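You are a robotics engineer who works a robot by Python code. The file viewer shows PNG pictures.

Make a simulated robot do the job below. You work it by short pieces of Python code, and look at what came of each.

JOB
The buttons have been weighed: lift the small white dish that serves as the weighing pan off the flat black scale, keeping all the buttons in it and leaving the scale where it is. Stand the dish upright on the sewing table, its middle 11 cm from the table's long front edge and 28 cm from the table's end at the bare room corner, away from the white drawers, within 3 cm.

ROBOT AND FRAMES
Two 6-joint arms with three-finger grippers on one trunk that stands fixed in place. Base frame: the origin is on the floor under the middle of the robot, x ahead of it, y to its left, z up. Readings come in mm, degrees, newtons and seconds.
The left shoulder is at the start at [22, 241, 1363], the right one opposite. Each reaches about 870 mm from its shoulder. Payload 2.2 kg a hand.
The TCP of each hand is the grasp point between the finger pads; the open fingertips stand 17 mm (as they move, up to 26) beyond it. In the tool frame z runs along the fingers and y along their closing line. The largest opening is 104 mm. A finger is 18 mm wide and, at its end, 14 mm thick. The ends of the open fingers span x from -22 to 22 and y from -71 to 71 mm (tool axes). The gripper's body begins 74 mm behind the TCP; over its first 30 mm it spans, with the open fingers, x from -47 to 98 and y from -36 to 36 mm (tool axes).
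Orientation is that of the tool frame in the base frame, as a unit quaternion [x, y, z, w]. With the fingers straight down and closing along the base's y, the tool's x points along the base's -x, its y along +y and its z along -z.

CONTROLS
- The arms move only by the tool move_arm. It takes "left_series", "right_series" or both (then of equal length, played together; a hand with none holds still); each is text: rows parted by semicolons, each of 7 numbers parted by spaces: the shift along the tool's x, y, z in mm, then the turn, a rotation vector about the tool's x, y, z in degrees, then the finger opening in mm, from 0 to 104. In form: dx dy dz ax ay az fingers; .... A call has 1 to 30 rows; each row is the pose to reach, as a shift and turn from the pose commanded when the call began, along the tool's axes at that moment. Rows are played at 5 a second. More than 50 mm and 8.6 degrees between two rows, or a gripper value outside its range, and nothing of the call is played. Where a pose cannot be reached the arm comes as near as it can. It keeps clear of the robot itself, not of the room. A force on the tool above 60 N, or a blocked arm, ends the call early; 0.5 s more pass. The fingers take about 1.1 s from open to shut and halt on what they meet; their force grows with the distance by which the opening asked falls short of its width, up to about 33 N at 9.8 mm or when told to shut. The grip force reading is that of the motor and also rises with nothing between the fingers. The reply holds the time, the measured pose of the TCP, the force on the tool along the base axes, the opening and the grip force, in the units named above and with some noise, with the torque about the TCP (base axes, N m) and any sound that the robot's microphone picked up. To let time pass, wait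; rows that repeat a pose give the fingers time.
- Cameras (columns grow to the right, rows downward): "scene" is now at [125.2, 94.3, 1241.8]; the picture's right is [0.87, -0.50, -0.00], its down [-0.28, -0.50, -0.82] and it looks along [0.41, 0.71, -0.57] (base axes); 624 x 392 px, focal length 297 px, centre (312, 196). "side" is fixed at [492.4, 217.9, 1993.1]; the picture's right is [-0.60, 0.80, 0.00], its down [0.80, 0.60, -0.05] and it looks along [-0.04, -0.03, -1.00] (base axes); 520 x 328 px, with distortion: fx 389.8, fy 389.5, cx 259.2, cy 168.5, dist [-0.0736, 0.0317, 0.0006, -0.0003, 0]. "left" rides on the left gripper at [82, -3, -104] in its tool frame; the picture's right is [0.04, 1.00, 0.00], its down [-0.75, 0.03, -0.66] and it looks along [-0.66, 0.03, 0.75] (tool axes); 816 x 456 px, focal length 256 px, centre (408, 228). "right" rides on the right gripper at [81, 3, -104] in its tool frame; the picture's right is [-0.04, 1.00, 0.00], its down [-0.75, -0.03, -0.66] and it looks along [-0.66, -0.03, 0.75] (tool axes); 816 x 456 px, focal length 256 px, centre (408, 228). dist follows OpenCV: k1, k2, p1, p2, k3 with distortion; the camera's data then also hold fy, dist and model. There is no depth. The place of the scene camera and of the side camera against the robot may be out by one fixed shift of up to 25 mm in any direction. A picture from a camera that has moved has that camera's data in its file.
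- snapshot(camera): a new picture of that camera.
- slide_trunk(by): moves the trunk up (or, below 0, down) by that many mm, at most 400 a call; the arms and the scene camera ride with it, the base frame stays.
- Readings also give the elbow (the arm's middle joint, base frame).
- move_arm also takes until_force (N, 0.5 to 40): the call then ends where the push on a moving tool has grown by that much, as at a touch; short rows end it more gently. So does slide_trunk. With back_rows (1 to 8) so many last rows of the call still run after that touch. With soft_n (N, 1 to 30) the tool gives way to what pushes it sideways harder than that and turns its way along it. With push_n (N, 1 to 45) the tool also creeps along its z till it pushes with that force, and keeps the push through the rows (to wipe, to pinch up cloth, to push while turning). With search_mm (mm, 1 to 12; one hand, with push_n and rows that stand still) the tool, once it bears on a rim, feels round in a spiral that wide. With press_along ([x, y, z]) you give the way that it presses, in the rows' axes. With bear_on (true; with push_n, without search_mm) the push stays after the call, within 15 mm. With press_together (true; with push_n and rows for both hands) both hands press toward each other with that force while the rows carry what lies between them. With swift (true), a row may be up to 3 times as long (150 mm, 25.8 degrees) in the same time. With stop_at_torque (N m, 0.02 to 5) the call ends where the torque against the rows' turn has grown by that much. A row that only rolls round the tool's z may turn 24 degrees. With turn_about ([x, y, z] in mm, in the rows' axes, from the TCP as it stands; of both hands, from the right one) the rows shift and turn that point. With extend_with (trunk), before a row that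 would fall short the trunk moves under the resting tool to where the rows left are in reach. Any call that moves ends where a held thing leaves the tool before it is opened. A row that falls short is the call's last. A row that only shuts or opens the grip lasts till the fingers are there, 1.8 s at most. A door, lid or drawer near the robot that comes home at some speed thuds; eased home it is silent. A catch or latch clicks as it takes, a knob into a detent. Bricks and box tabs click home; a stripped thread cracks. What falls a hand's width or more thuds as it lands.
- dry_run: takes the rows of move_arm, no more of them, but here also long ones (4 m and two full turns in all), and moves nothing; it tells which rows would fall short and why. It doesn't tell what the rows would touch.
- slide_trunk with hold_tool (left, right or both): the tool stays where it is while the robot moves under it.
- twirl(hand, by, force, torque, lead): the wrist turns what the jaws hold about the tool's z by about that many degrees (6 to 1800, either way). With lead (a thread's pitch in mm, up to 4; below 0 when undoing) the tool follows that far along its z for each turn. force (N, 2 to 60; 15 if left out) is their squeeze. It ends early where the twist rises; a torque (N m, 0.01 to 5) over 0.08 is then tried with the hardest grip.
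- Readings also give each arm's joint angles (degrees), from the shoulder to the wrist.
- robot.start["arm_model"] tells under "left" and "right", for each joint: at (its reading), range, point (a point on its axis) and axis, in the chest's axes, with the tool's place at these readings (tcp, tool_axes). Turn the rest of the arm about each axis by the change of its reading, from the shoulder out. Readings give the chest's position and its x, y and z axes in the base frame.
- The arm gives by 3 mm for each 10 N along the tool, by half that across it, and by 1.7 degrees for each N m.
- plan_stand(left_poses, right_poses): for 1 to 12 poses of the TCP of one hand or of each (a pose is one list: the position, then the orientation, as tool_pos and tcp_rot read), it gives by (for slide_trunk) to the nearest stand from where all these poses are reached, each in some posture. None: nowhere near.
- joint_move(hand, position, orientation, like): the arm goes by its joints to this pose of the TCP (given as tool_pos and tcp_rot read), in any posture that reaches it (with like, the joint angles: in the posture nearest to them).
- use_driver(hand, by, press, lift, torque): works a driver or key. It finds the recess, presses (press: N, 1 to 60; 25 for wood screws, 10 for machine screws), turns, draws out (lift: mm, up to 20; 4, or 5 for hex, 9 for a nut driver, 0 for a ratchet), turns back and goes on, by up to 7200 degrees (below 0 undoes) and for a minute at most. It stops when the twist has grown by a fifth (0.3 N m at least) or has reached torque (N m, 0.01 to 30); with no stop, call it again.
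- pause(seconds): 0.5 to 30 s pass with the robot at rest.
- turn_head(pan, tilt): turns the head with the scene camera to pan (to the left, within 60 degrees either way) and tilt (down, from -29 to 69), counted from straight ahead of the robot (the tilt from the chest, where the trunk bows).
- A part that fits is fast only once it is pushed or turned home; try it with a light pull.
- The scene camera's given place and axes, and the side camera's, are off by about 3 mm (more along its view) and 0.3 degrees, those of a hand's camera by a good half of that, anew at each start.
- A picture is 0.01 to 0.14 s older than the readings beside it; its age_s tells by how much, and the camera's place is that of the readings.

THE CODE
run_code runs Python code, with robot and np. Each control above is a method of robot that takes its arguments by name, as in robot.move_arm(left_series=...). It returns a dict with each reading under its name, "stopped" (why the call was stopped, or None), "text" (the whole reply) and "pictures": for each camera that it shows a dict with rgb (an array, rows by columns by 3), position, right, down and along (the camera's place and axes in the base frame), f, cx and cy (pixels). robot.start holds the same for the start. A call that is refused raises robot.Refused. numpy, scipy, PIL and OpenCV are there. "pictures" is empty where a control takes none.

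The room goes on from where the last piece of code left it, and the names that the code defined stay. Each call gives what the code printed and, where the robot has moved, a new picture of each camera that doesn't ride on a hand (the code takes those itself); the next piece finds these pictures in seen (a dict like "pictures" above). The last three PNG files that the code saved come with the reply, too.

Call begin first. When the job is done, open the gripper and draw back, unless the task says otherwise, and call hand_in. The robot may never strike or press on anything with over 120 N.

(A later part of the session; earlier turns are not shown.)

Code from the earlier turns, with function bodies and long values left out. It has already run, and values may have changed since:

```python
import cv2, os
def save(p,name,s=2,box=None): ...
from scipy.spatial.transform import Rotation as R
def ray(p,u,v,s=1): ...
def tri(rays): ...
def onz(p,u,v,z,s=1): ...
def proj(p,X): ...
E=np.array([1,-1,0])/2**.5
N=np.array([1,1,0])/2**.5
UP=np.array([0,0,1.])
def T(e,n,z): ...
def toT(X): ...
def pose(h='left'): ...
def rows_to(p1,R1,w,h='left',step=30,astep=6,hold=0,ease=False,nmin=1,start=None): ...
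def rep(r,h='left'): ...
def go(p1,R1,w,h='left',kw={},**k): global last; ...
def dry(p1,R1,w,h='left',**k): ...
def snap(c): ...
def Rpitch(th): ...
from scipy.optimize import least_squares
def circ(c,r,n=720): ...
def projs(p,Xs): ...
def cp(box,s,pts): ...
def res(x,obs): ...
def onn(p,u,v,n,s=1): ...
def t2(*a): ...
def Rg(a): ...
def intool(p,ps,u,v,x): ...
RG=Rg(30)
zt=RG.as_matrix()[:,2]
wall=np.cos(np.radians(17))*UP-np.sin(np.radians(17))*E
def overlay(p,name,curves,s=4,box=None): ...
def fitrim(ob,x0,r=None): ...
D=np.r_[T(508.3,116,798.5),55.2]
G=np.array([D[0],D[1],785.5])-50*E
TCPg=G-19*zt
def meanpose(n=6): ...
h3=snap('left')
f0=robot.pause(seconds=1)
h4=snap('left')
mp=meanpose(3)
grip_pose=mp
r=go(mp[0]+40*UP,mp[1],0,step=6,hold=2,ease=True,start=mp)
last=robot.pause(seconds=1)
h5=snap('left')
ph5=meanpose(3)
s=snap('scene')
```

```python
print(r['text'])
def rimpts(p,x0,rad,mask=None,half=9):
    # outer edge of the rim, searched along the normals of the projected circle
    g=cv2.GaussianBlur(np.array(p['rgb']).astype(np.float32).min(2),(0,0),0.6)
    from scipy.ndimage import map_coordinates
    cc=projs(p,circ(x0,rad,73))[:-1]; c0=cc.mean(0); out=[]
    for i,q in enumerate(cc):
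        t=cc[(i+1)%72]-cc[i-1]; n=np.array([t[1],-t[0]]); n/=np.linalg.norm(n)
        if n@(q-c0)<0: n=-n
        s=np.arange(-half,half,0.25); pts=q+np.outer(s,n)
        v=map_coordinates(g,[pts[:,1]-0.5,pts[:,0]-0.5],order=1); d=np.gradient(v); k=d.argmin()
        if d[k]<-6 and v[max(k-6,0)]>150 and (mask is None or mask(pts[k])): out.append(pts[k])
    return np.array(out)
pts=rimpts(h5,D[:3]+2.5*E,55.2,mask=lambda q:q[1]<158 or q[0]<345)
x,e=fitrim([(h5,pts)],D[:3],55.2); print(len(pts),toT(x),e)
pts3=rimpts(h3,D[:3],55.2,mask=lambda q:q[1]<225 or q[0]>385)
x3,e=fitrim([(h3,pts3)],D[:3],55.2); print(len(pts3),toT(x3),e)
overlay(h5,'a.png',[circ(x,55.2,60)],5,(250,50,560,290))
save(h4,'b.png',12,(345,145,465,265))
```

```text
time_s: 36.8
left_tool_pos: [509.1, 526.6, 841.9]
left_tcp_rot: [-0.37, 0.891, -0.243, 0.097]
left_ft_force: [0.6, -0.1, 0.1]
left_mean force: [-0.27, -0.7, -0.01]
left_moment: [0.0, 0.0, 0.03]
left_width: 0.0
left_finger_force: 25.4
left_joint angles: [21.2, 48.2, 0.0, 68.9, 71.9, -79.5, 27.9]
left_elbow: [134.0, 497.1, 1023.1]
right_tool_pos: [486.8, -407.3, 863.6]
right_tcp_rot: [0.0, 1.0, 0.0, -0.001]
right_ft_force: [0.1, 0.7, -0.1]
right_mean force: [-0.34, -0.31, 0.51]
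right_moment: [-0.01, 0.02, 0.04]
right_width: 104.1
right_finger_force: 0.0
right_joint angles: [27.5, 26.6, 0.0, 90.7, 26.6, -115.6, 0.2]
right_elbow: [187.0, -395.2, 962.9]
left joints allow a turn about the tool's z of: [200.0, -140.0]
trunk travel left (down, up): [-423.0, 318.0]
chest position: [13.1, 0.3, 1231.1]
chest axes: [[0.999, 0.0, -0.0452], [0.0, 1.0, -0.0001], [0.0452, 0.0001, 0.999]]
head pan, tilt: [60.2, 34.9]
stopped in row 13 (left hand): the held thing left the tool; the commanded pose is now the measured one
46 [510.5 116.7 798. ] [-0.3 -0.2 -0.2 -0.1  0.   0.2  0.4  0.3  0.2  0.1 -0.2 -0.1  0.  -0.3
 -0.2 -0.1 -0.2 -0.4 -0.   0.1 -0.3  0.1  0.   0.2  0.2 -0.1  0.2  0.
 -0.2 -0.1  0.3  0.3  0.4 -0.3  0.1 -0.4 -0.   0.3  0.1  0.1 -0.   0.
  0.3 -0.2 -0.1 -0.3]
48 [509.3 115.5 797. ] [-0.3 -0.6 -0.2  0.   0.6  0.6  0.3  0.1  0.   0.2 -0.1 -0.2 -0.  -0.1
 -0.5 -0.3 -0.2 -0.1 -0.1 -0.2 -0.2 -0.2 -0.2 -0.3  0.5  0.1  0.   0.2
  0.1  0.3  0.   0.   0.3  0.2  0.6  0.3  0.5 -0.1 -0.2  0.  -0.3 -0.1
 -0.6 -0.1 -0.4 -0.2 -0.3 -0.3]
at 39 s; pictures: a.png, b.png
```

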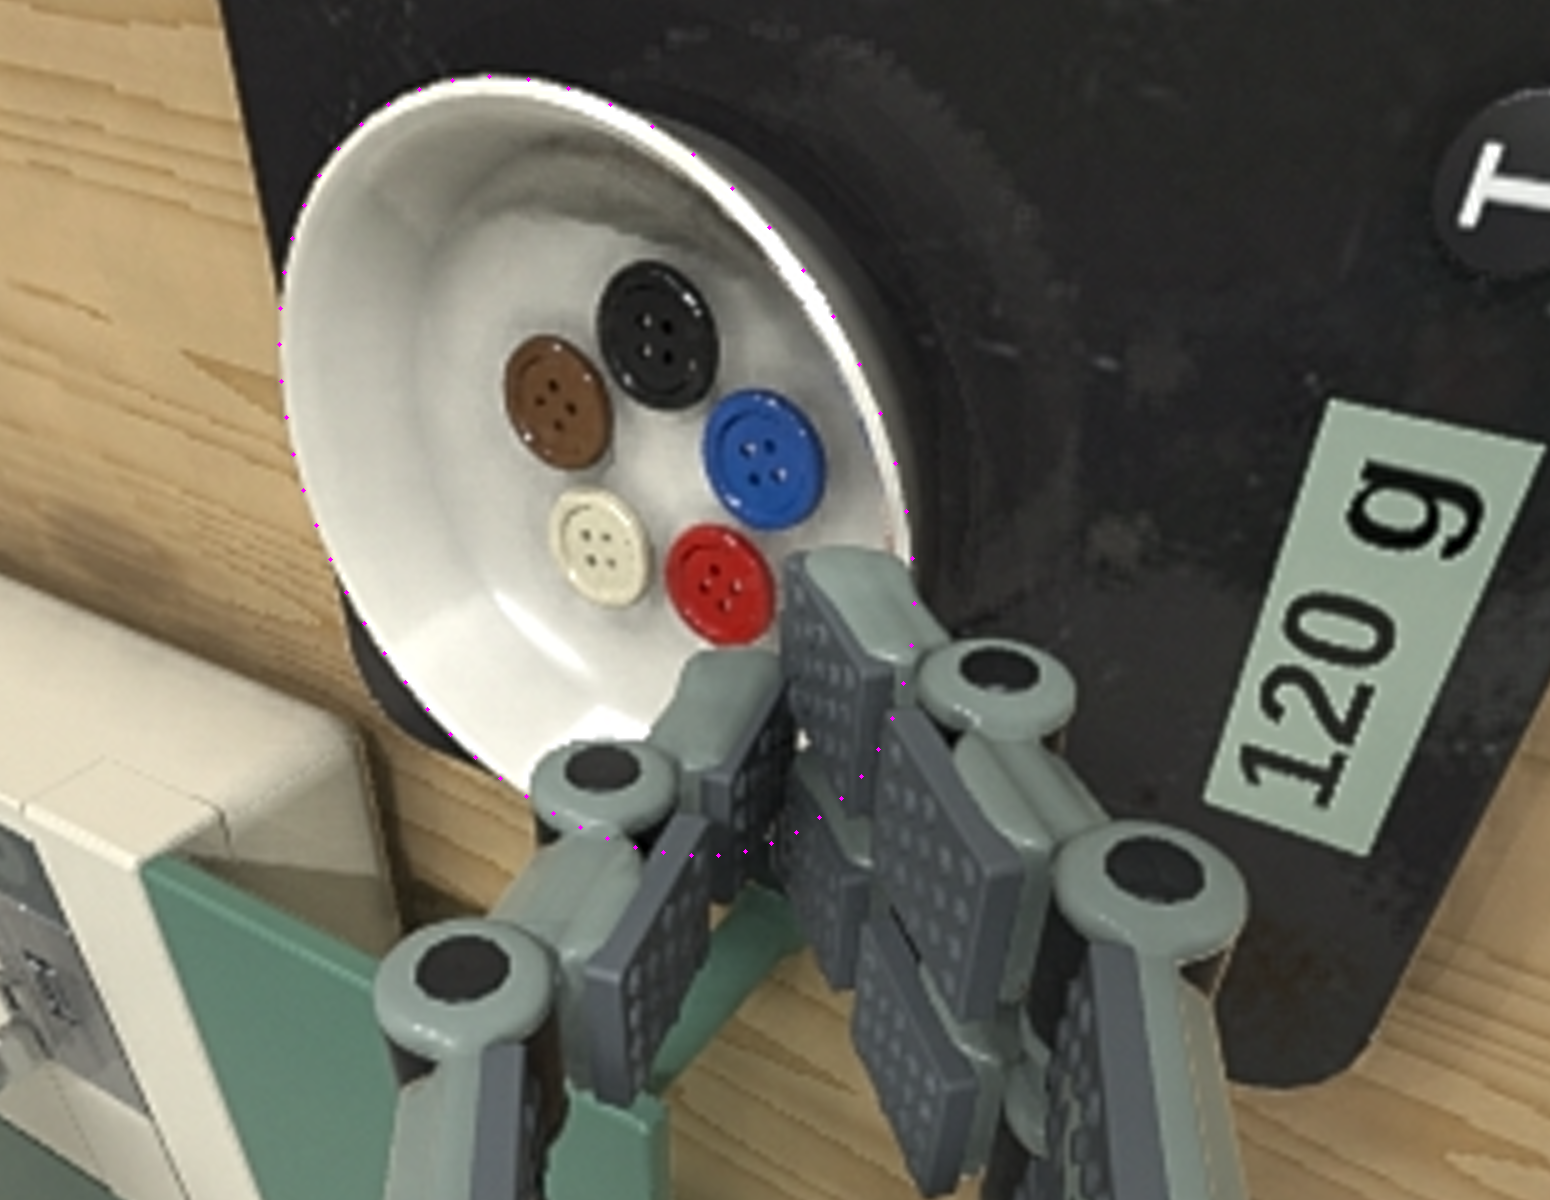

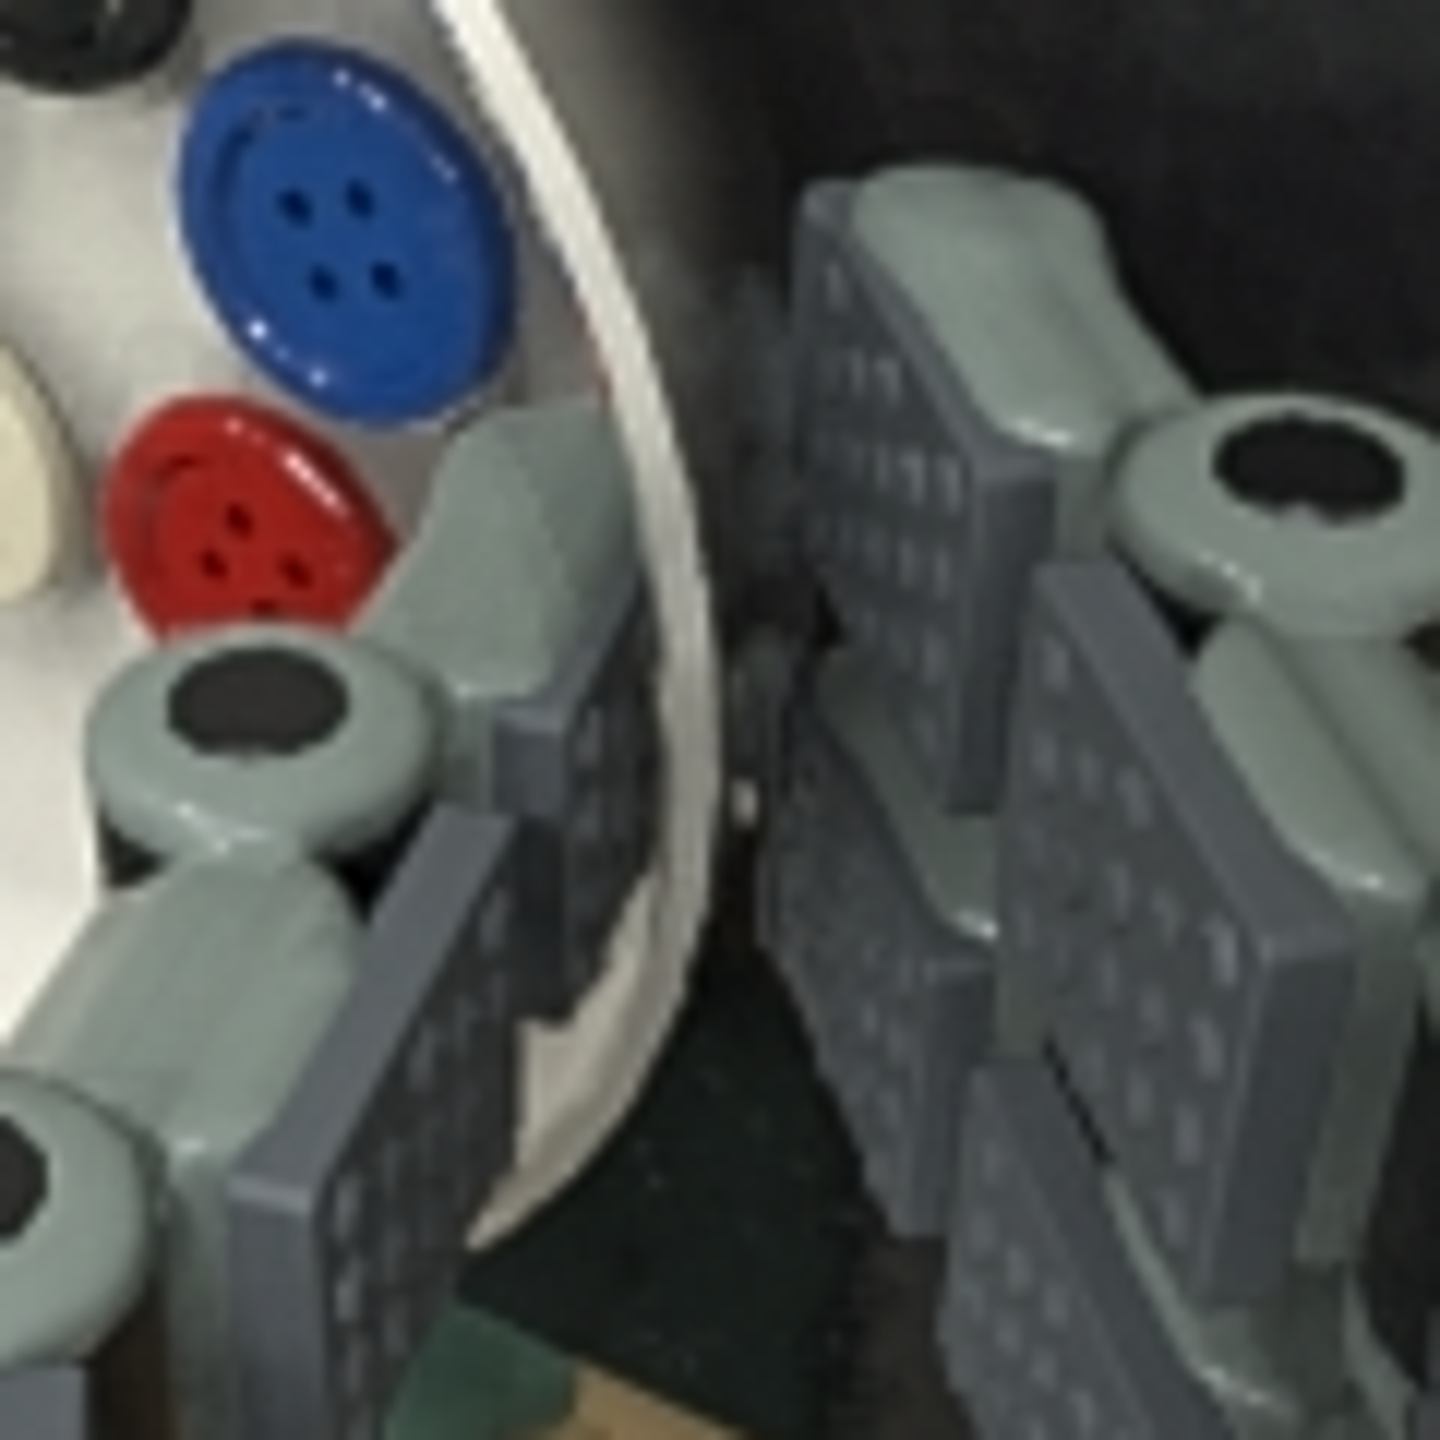

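```python
D=np.r_[T(510.5,116.3,797.7),55.2]
G=np.array([D[0],D[1],780.5])-48.8*E
TCPg=G-19*zt; print('grasp',toT(TCPg))
mp=meanpose(2)
r=go(TCPg+40*wall,RG,17,step=5,hold=3,start=mp)
mp=meanpose(2)
r=go(TCPg+5*wall,RG,17,step=4,hold=2,start=mp,kw=dict(until_force=2.5))
mp=meanpose(2); print(toT(mp[0]))
if not r['stopped']:
    r=go(TCPg,RG,13,step=1.5,hold=2,start=mp,kw=dict(until_force=2.5))
mp=meanpose(2); print(toT(mp[0]),(RG.inv()*mp[1]).as_rotvec(degrees=True))
h3=snap('left'); overlay(h3,'a.png',[circ(D[:3],D[3],60)],5,(240,50,560,290))
s=snap('scene'); save(s,'c.png',8,(315,100,445,215))
```

```text
grasp [452.2 116.3 797. ]
t 41.6 stop None pos [502.8, 533.9, 834.5] T [439.  116.5 834.5] F [-0.2, 0.2, 0.0] M [0.01, 0.03, 0.03] w 16.8 gf 0.0 J [20.1, 48.8, 0.0, 68.3, 72.7, -78.3, 26.6] elbow [130.2, 500.0, 1023.2]
t 45.0 stop None pos [512.4, 525.7, 801.2] T [451.6 117.5 801.2] F [0.5, -0.8, -0.3] M [0.0, -0.01, 0.0] w 16.8 gf 0.1 J [22.4, 44.3, 0.0, 63.0, 68.3, -77.1, 23.2] elbow [143.1, 478.7, 1010.2]
[451.5 117.5 801.2]
t 47.5 stop None pos [511.6, 524.3, 797.8] T [452.1 115.9 797.8] F [-0.1, 0.6, 0.8] M [-0.01, 0.04, -0.02] w 12.8 gf 0.1 J [22.2, 44.0, 0.0, 62.6, 68.6, -76.4, 22.7] elbow [141.8, 479.2, 1010.1]
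[452.1 116.  797.8] [ 0.1 -0.   0.1]
at 48 s; pictures: scene, side, a.png, c.png
```

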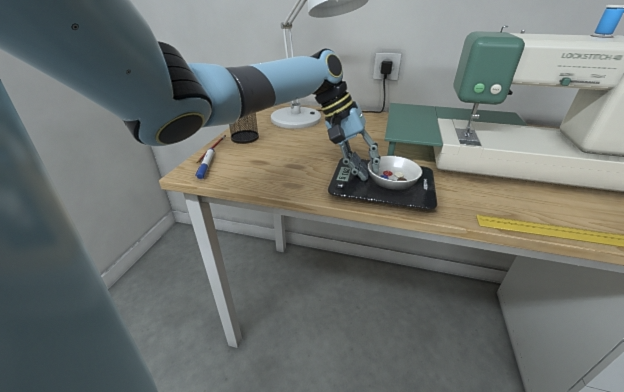

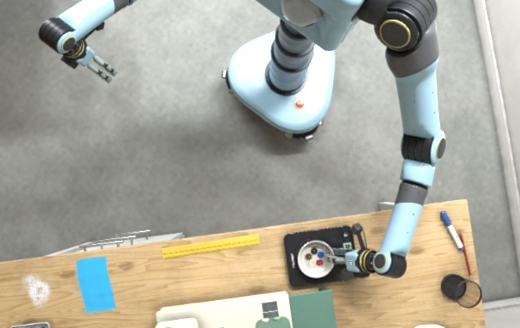

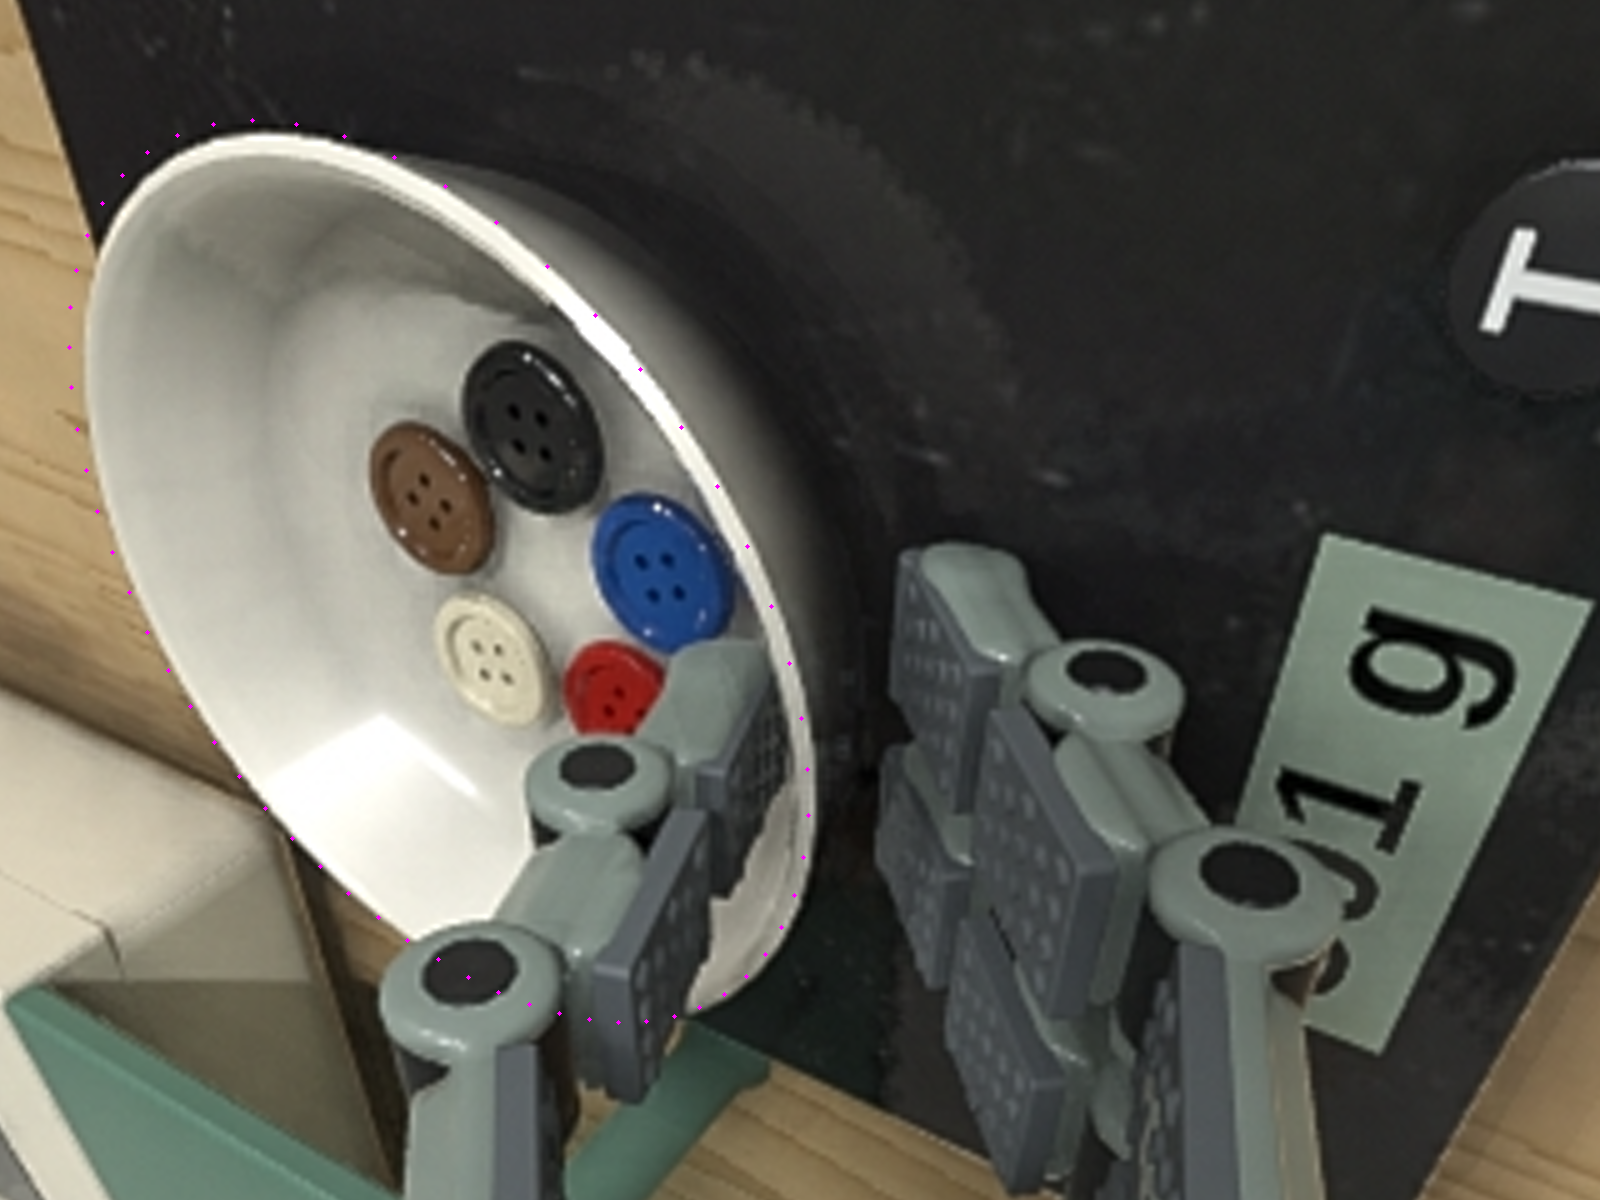

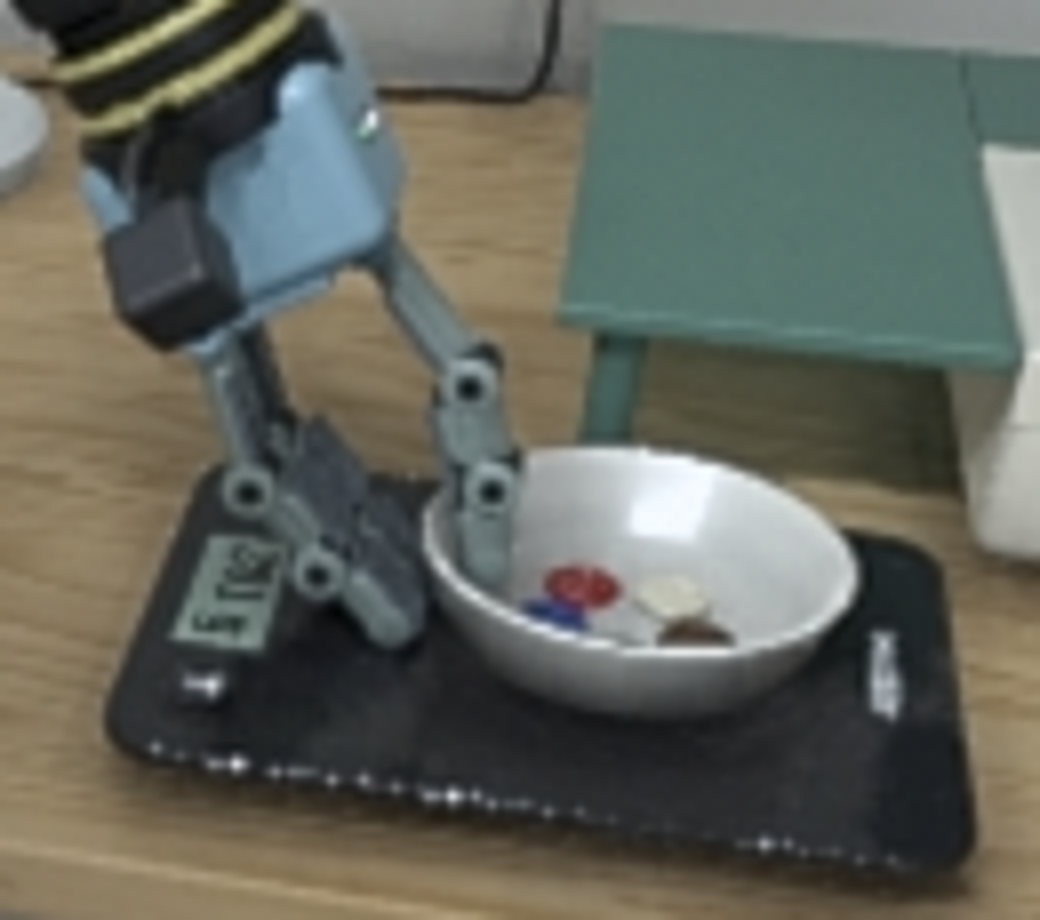

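```python
al=np.array([-0.6558,0.026,0.7545]);al/=np.linalg.norm(al);ri=np.array([0.0397,0.9992,0.0]);ri-=al*(al@ri);ri/=np.linalg.norm(ri);dn=np.cross(al,ri)
def toolcam(p,Rt):
    q=dict(p); q['position']=Rt.apply([81.7,-3,-104]); q['along']=Rt.apply(al); q['right']=Rt.apply(ri); q['down']=Rt.apply(dn); return q
def circ5(x,rad=55.2,n=180):
    Rr=R.from_rotvec(x[3]*N+x[4]*E,degrees=True)
    return x[0]*E+x[1]*N+x[2]*UP+Rr.apply(circ([0,0,0],rad,n))
from scipy.ndimage import map_coordinates
def edgepts(p,cc,half,mask):
    g=cv2.GaussianBlur(np.array(p['rgb']).astype(np.float32).min(2),(0,0),0.6); c0=cc.mean(0); out=[]
    for i,q in enumerate(cc):
        t=cc[(i+1)%len(cc)]-cc[i-1]; n=np.array([t[1],-t[0]]); n/=np.linalg.norm(n)
        if n@(q-c0)<0: n=-n
        s=np.arange(-half,half,0.25); pts=q+np.outer(s,n)
        v=map_coordinates(g,[pts[:,1]-0.5,pts[:,0]-0.5],order=1); d=np.gradient(v); k=d.argmin()
        if d[k]<-5 and v[max(k-6,0)]>120 and mask(pts[k]): out.append(pts[k])
    return np.array(out)
def track(p,x0,Rt,half=12,mask=lambda q:(q[1]<228 or q[0]>388 or q[0]<312)):
    q=toolcam(p,Rt); x=np.array(x0,float)
    for hf in (half,4):
        pts=edgepts(q,projs(q,circ5(x,n=73))[:-1],hf,mask)
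        def g(d):
            cc=projs(q,circ5(x+d-100)).astype(np.float32).reshape(-1,1,2)
            return np.array([cv2.pointPolygonTest(cc,(float(a),float(b)),True) for a,b in pts])
        f=least_squares(g,np.full(5,100.),diff_step=1e-3,loss='soft_l1',f_scale=0.5); x=x+f.x-100
    return x,len(pts),float(np.median(abs(f.fun)))
def blob(p,col):
    im=np.array(p['rgb']).astype(int)[60:260,250:420]; r_,g_,b_=im[...,0],im[...,1],im[...,2]
    m={'blue':(b_>r_+50)&(b_>g_+30),'brown':(r_>b_+25)&(r_<140)&(g_>b_+5)&(r_>g_+15)}[col]
    n,lab,st,ce=cv2.connectedComponentsWithStats(m.astype(np.uint8))
    ks=[k for k in range(1,n) if st[k,4]>100 and ce[k][0]>35 and ce[k][1]<150]
    if not ks: return None
    k=max(ks,key=lambda k:st[k,4]); return ce[k]+[250,60]
x=np.array([58.3,0,0,0,0.])
x,n_,e_=track(h3,x,RG); print('before',x,n_,e_,blob(h3,'blue'),blob(h3,'brown'))
last=robot.move_arm(left_series=';'.join('0 0 0 0 0 0 %g'%w for w in [9.5,6.4])); rep(last)
pics=[snap('left')]; ts=[(last['time_s'],last['left_width'],last['left_finger_force'])]
last=robot.move_arm(left_series='0 0 0 0 0 0 0'); rep(last)
for i in range(7):
    pics.append(snap('left')); ts.append((last['time_s'],last['left_width'],last['left_finger_force']))
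    last=robot.pause(seconds=0.7)
pics.append(snap('left')); ts.append((last['time_s'],last['left_width'],last['left_finger_force']))
save({'rgb':np.vstack([np.hstack([p['rgb'][60:280,245:560] for p in pics[3*j:3*j+3]]) for j in range(3)])},'a.png',1.8)
save(snap('scene'),'c.png',8,(315,100,445,215))
for p,t in zip(pics,ts):
    x,n_,e_=track(p,x,RG); print(t,x,n_,round(e_,2),blob(p,'blue'),blob(p,'brown'))
```

```text
before [58.6  0.6 -1.2  0.   0.3] 54 0.04836999135308546 [371.4 164.4] [325.6 149.6]
t 49.1 stop None pos [512.1, 523.2, 797.1] T [453.2 115.5 797.1] F [-0.9, 0.6, -0.4] M [0.0, 0.02, 0.0] w 9.1 gf 0.0 J [22.0, 44.0, 0.0, 62.8, 68.5, -76.4, 22.8] elbow [144.2, 480.6, 1007.9]
t 49.9 stop None pos [512.5, 523.6, 796.4] T [453.2 116.  796.4] F [0.2, -0.8, -0.6] M [0.06, 0.02, 0.0] w 4.1 gf 31.2 J [22.3, 43.9, 0.0, 62.6, 68.2, -76.5, 22.8] elbow [143.6, 480.4, 1007.5]
(49.1, 9.1, 0.0) [58.   1.4 -0.3  0.1  0.4] 55 0.07 [371.4 166.3] [325.4 151.6]
(49.9, 4.1, 31.2) [57.9  1.1  1.  -1.1  0.5] 54 0.12 [369.8 166.8] [322.9 151.9]
(50.6, 4.1, 30.9) [58.   1.1  1.  -1.1  0.4] 52 0.2 [369.7 166.9] [322.8 151.9]
(51.3, 4.1, 30.8) [58.1  1.2  0.9 -1.2  0.5] 51 0.08 [369.6 167. ] [322.7 152. ]
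(52.0, 4.1, 30.8) [58.   1.1  1.1 -1.1  0.5] 51 0.14 [369.6 166.9] [322.9 152. ]
(52.7, 4.1, 30.9) [57.9  1.1  1.2 -1.1  0.5] 53 0.09 [369.7 166.9] [322.8 151.8]
(53.4, 4.1, 31.1) [58.   1.1  1.1 -1.2  0.5] 53 0.06 [369.7 166.9] [322.8 151.8]
(54.1, 4.1, 31.0) [57.9  1.1  1.2 -1.2  0.4] 51 0.05 [369.7 166.9] [322.8 151.7]
(54.8, 4.1, 30.8) [57.9  1.1  1.2 -1.2  0.4] 51 0.04 [369.7 166.9] [323.  151.7]
at 55 s; pictures: scene, side, a.png, c.png
```

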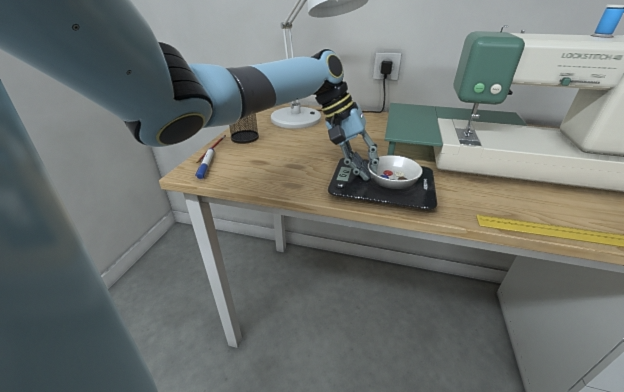

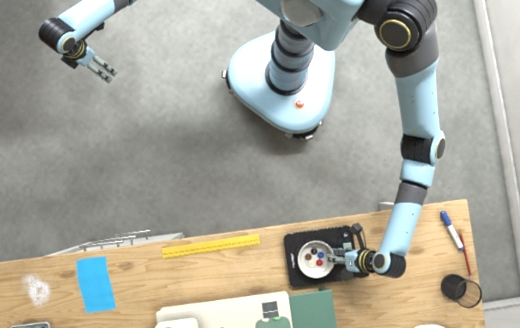

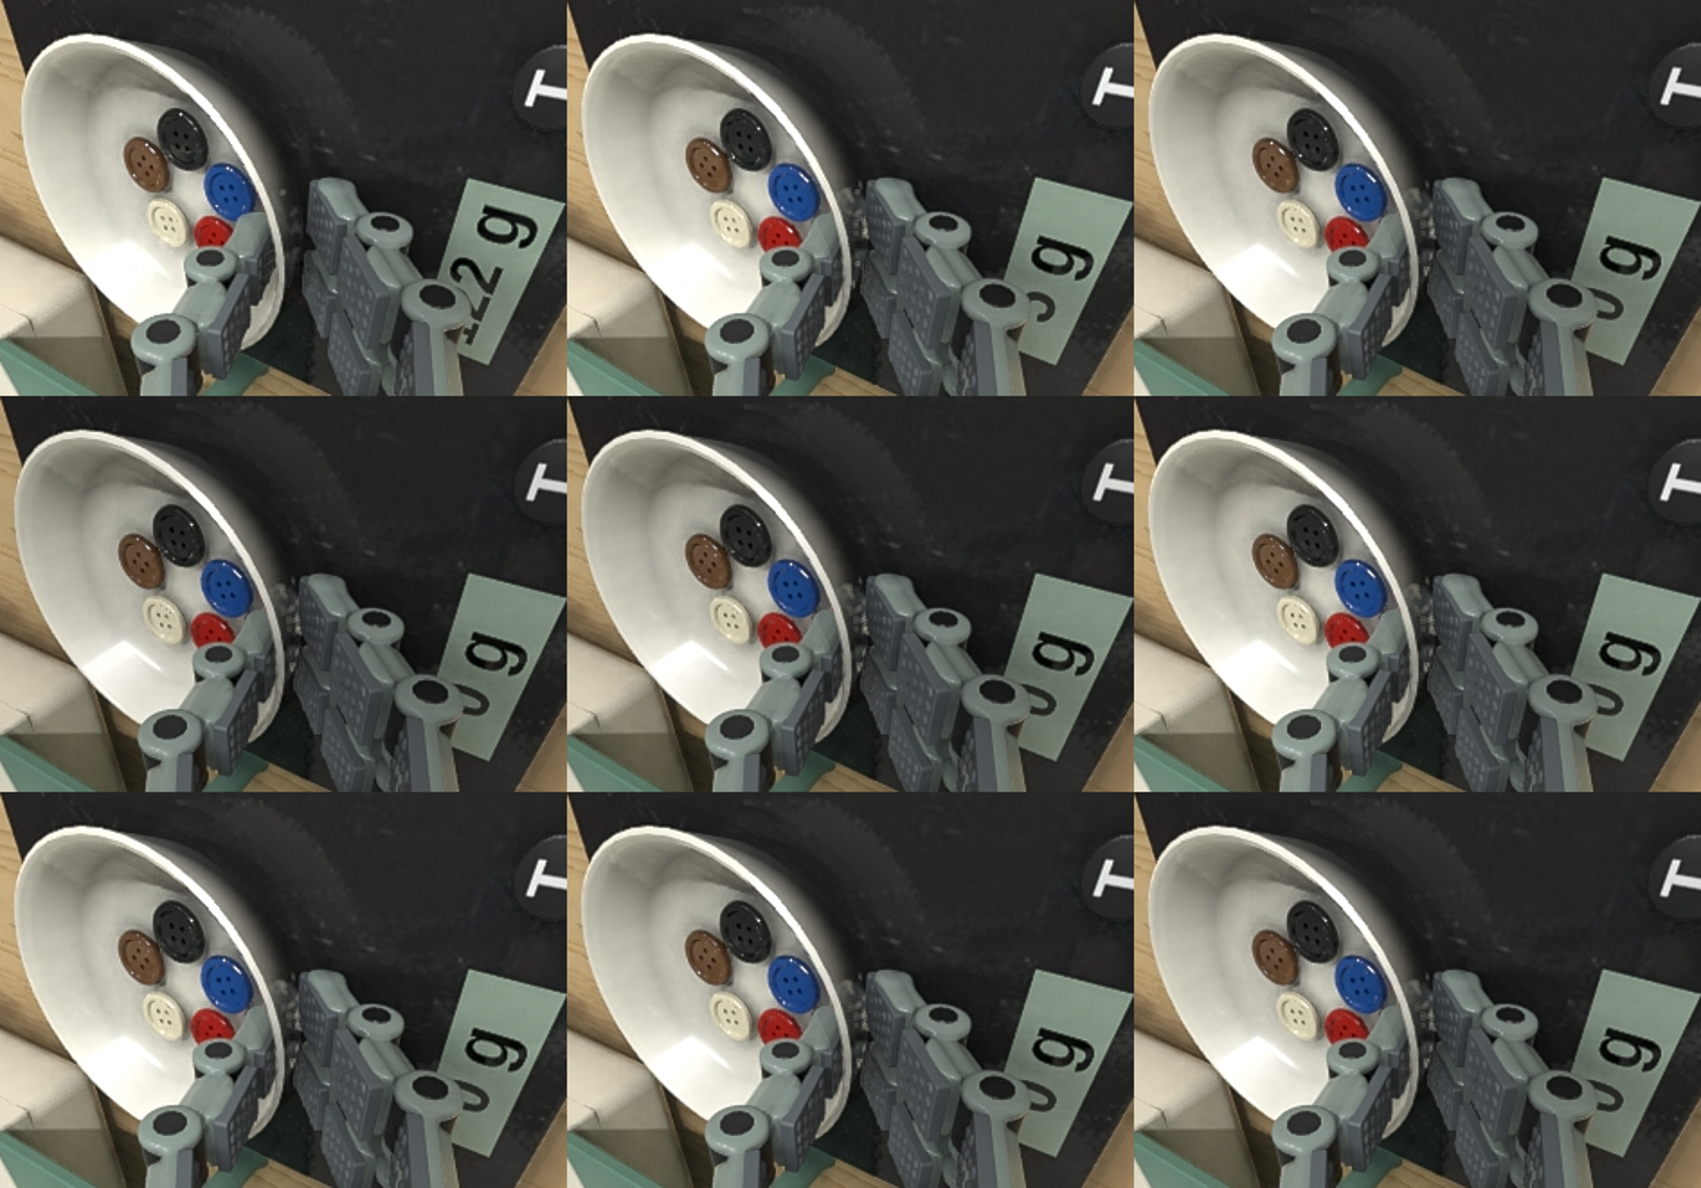

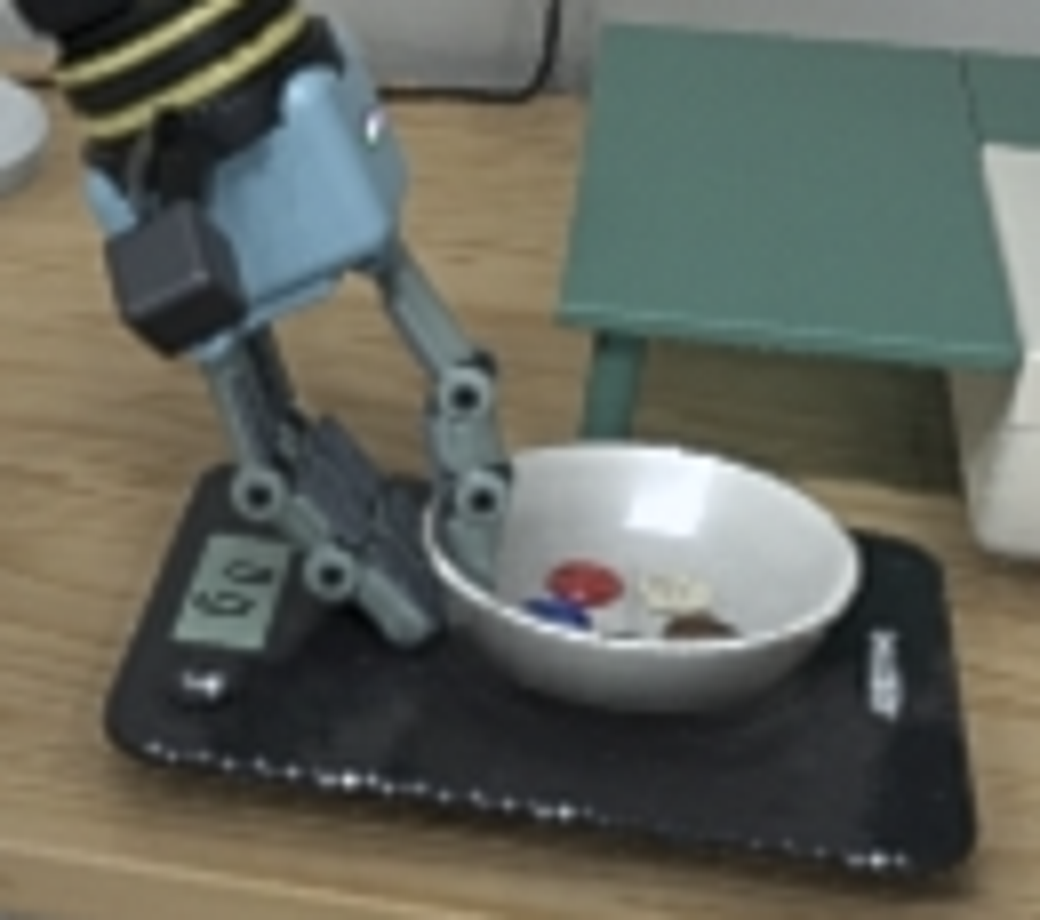

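```python
def rel(dv,n,w=0,hold=1,Rt=None,ease=True,kw={}):
    global last
    Rt=Rt or RG
    d=Rt.inv().apply(dv); ts=np.arange(1,n+1)/n
    if ease: ts=(1-np.cos(np.pi*ts))/2
    s=';'.join('%.2f %.2f %.2f 0 0 0 %g'%(*(d*t),w) for t in list(ts)+[1]*hold)
    last=robot.move_arm(left_series=s,**kw); return last
xg=x.copy(); pics=[]
def chk():
    global x
    p=snap('left'); pics.append(p)
    x,n_,e_=track(p,x,RG,half=8)
    print(last['time_s'],last['stopped'],toT(last['left_tool_pos']),'w',last['left_width'],last['left_finger_force'],'dish',x,n_,round(e_,2),blob(p,'blue'))
    return last['stopped'] is None and last['left_width']>2.5 and abs(x[2]-xg[2])<2.5 and abs(x[3]-xg[3])<4
for dz in [2,2,3,3]:
    rel(dz*UP,3)
    if not chk(): break
save(pics[-1],'a.png',4,(240,50,560,290))
save(snap('scene'),'c.png',8,(315,100,445,215))
```

```text
55.8 None [453.2 114.9 799.8] w 4.1 31.2 dish [57.9  1.1  1.2 -1.2  0.5] 54 0.07 [369.7 166.8]
56.7 None [453.  116.  800.4] w 4.1 31.0 dish [58.   1.1  1.1 -1.2  0.4] 53 0.07 [369.7 166.9]
57.6 None [451.7 115.8 804.1] w 4.1 31.4 dish [58.   1.1  1.1 -1.3  0.4] 54 0.07 [369.7 166.9]
58.8 None [453.  115.6 808.3] w 4.1 31.0 dish [58.1  1.2  1.  -1.3  0.4] 51 0.08 [369.7 166.9]
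at 59 s; pictures: scene, side, a.png, c.png
```

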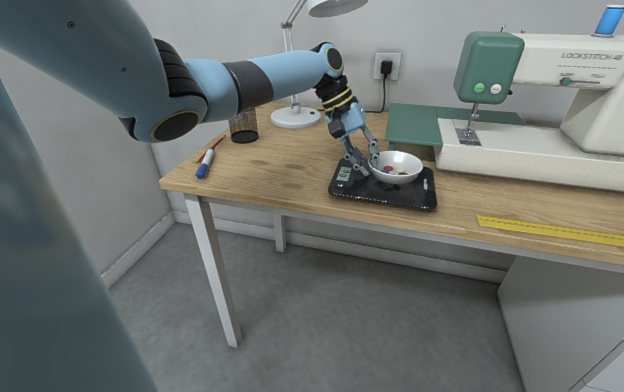

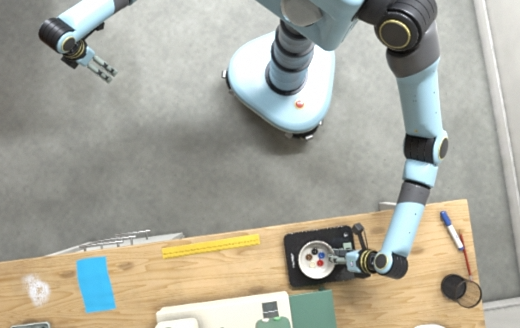

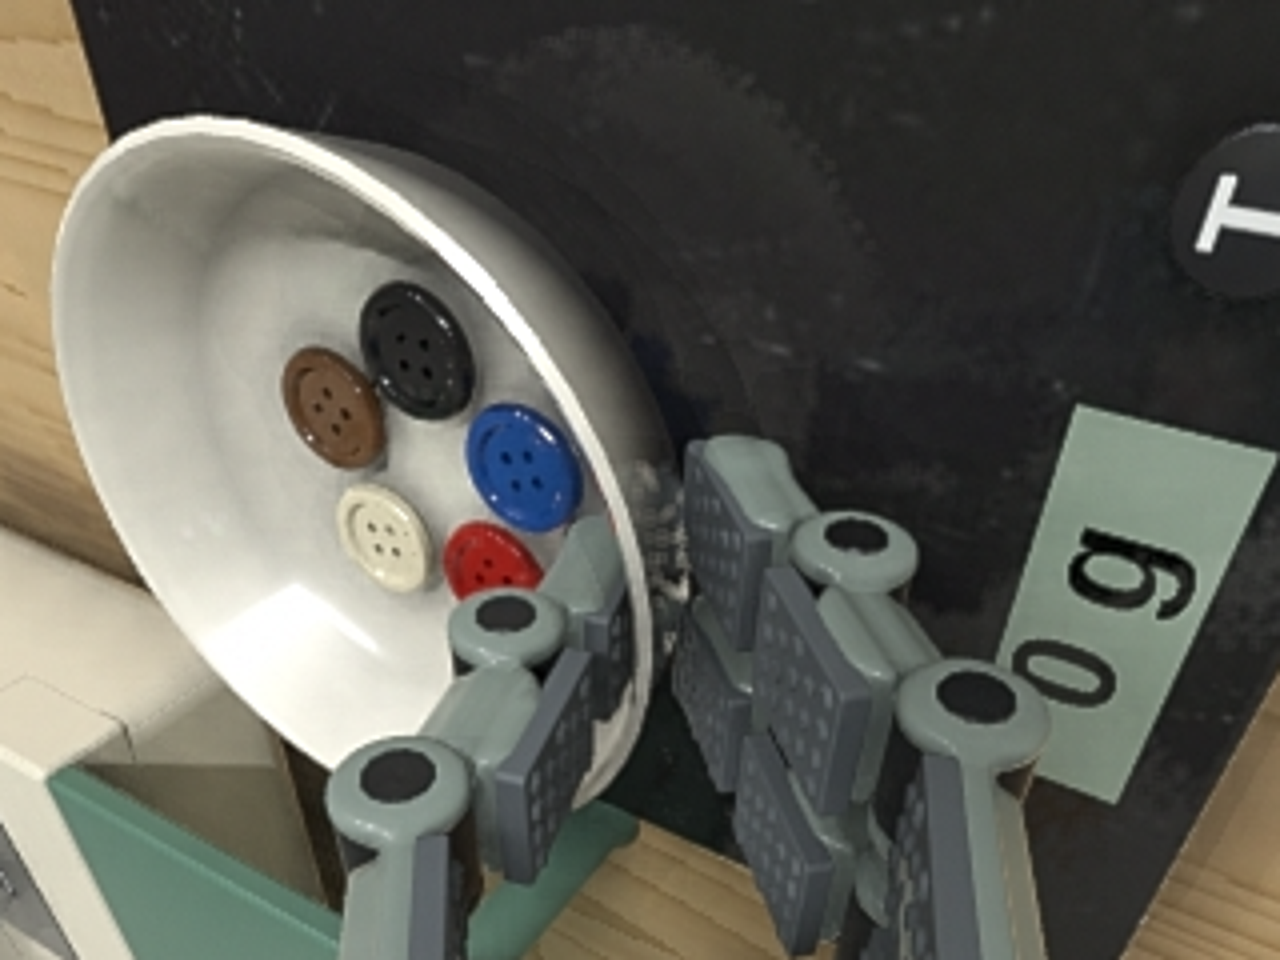

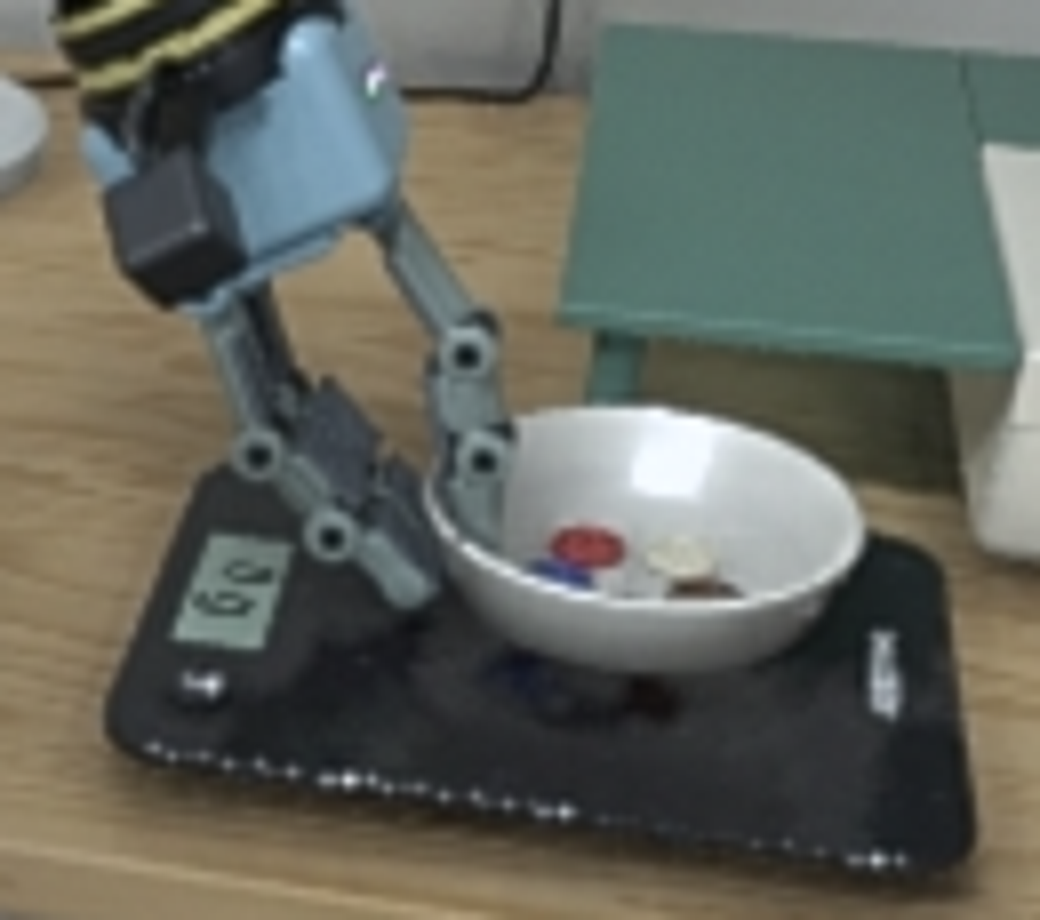

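```python
ok=True
for dv,n in [(2*UP-5*E,4),(-10*E,5)]+[(-20*E,8)]*4:
    rel(dv,n); ok=chk()
    if not ok: break
save(pics[-1],'a.png',2)
save(snap('scene'),'c.png',6,(260,100,445,215))
```

```text
59.9 None [447.7 116.5 809.3] w 4.1 31.1 dish [57.9  1.1  1.1 -1.3  0.3] 51 0.05 [369.6 166.9]
61.2 None [437.1 116.5 810.2] w 4.1 31.1 dish [57.8  1.1  1.3 -1.2  0.4] 51 0.04 [369.6 166.8]
63.5 None [418.1 116.2 808.9] w 4.1 30.7 dish [57.9  1.1  1.2 -1.3  0.5] 54 0.16 [369.8 166.8]
65.7 None [398.  116.7 808.4] w 4.1 30.8 dish [58.1  1.2  1.1 -1.4  0.4] 51 0.16 [369.8 166.8]
67.7 None [376.7 115.5 808.8] w 4.1 31.1 dish [58.   1.1  1.1 -1.4  0.4] 52 0.22 [369.7 166.8]
69.5 None [358.3 115.8 809.8] w 4.1 31.1 dish [58.   1.1  1.2 -1.3  0.4] 50 0.22 [369.7 166.9]
at 70 s; pictures: scene, side, a.png, c.png
```

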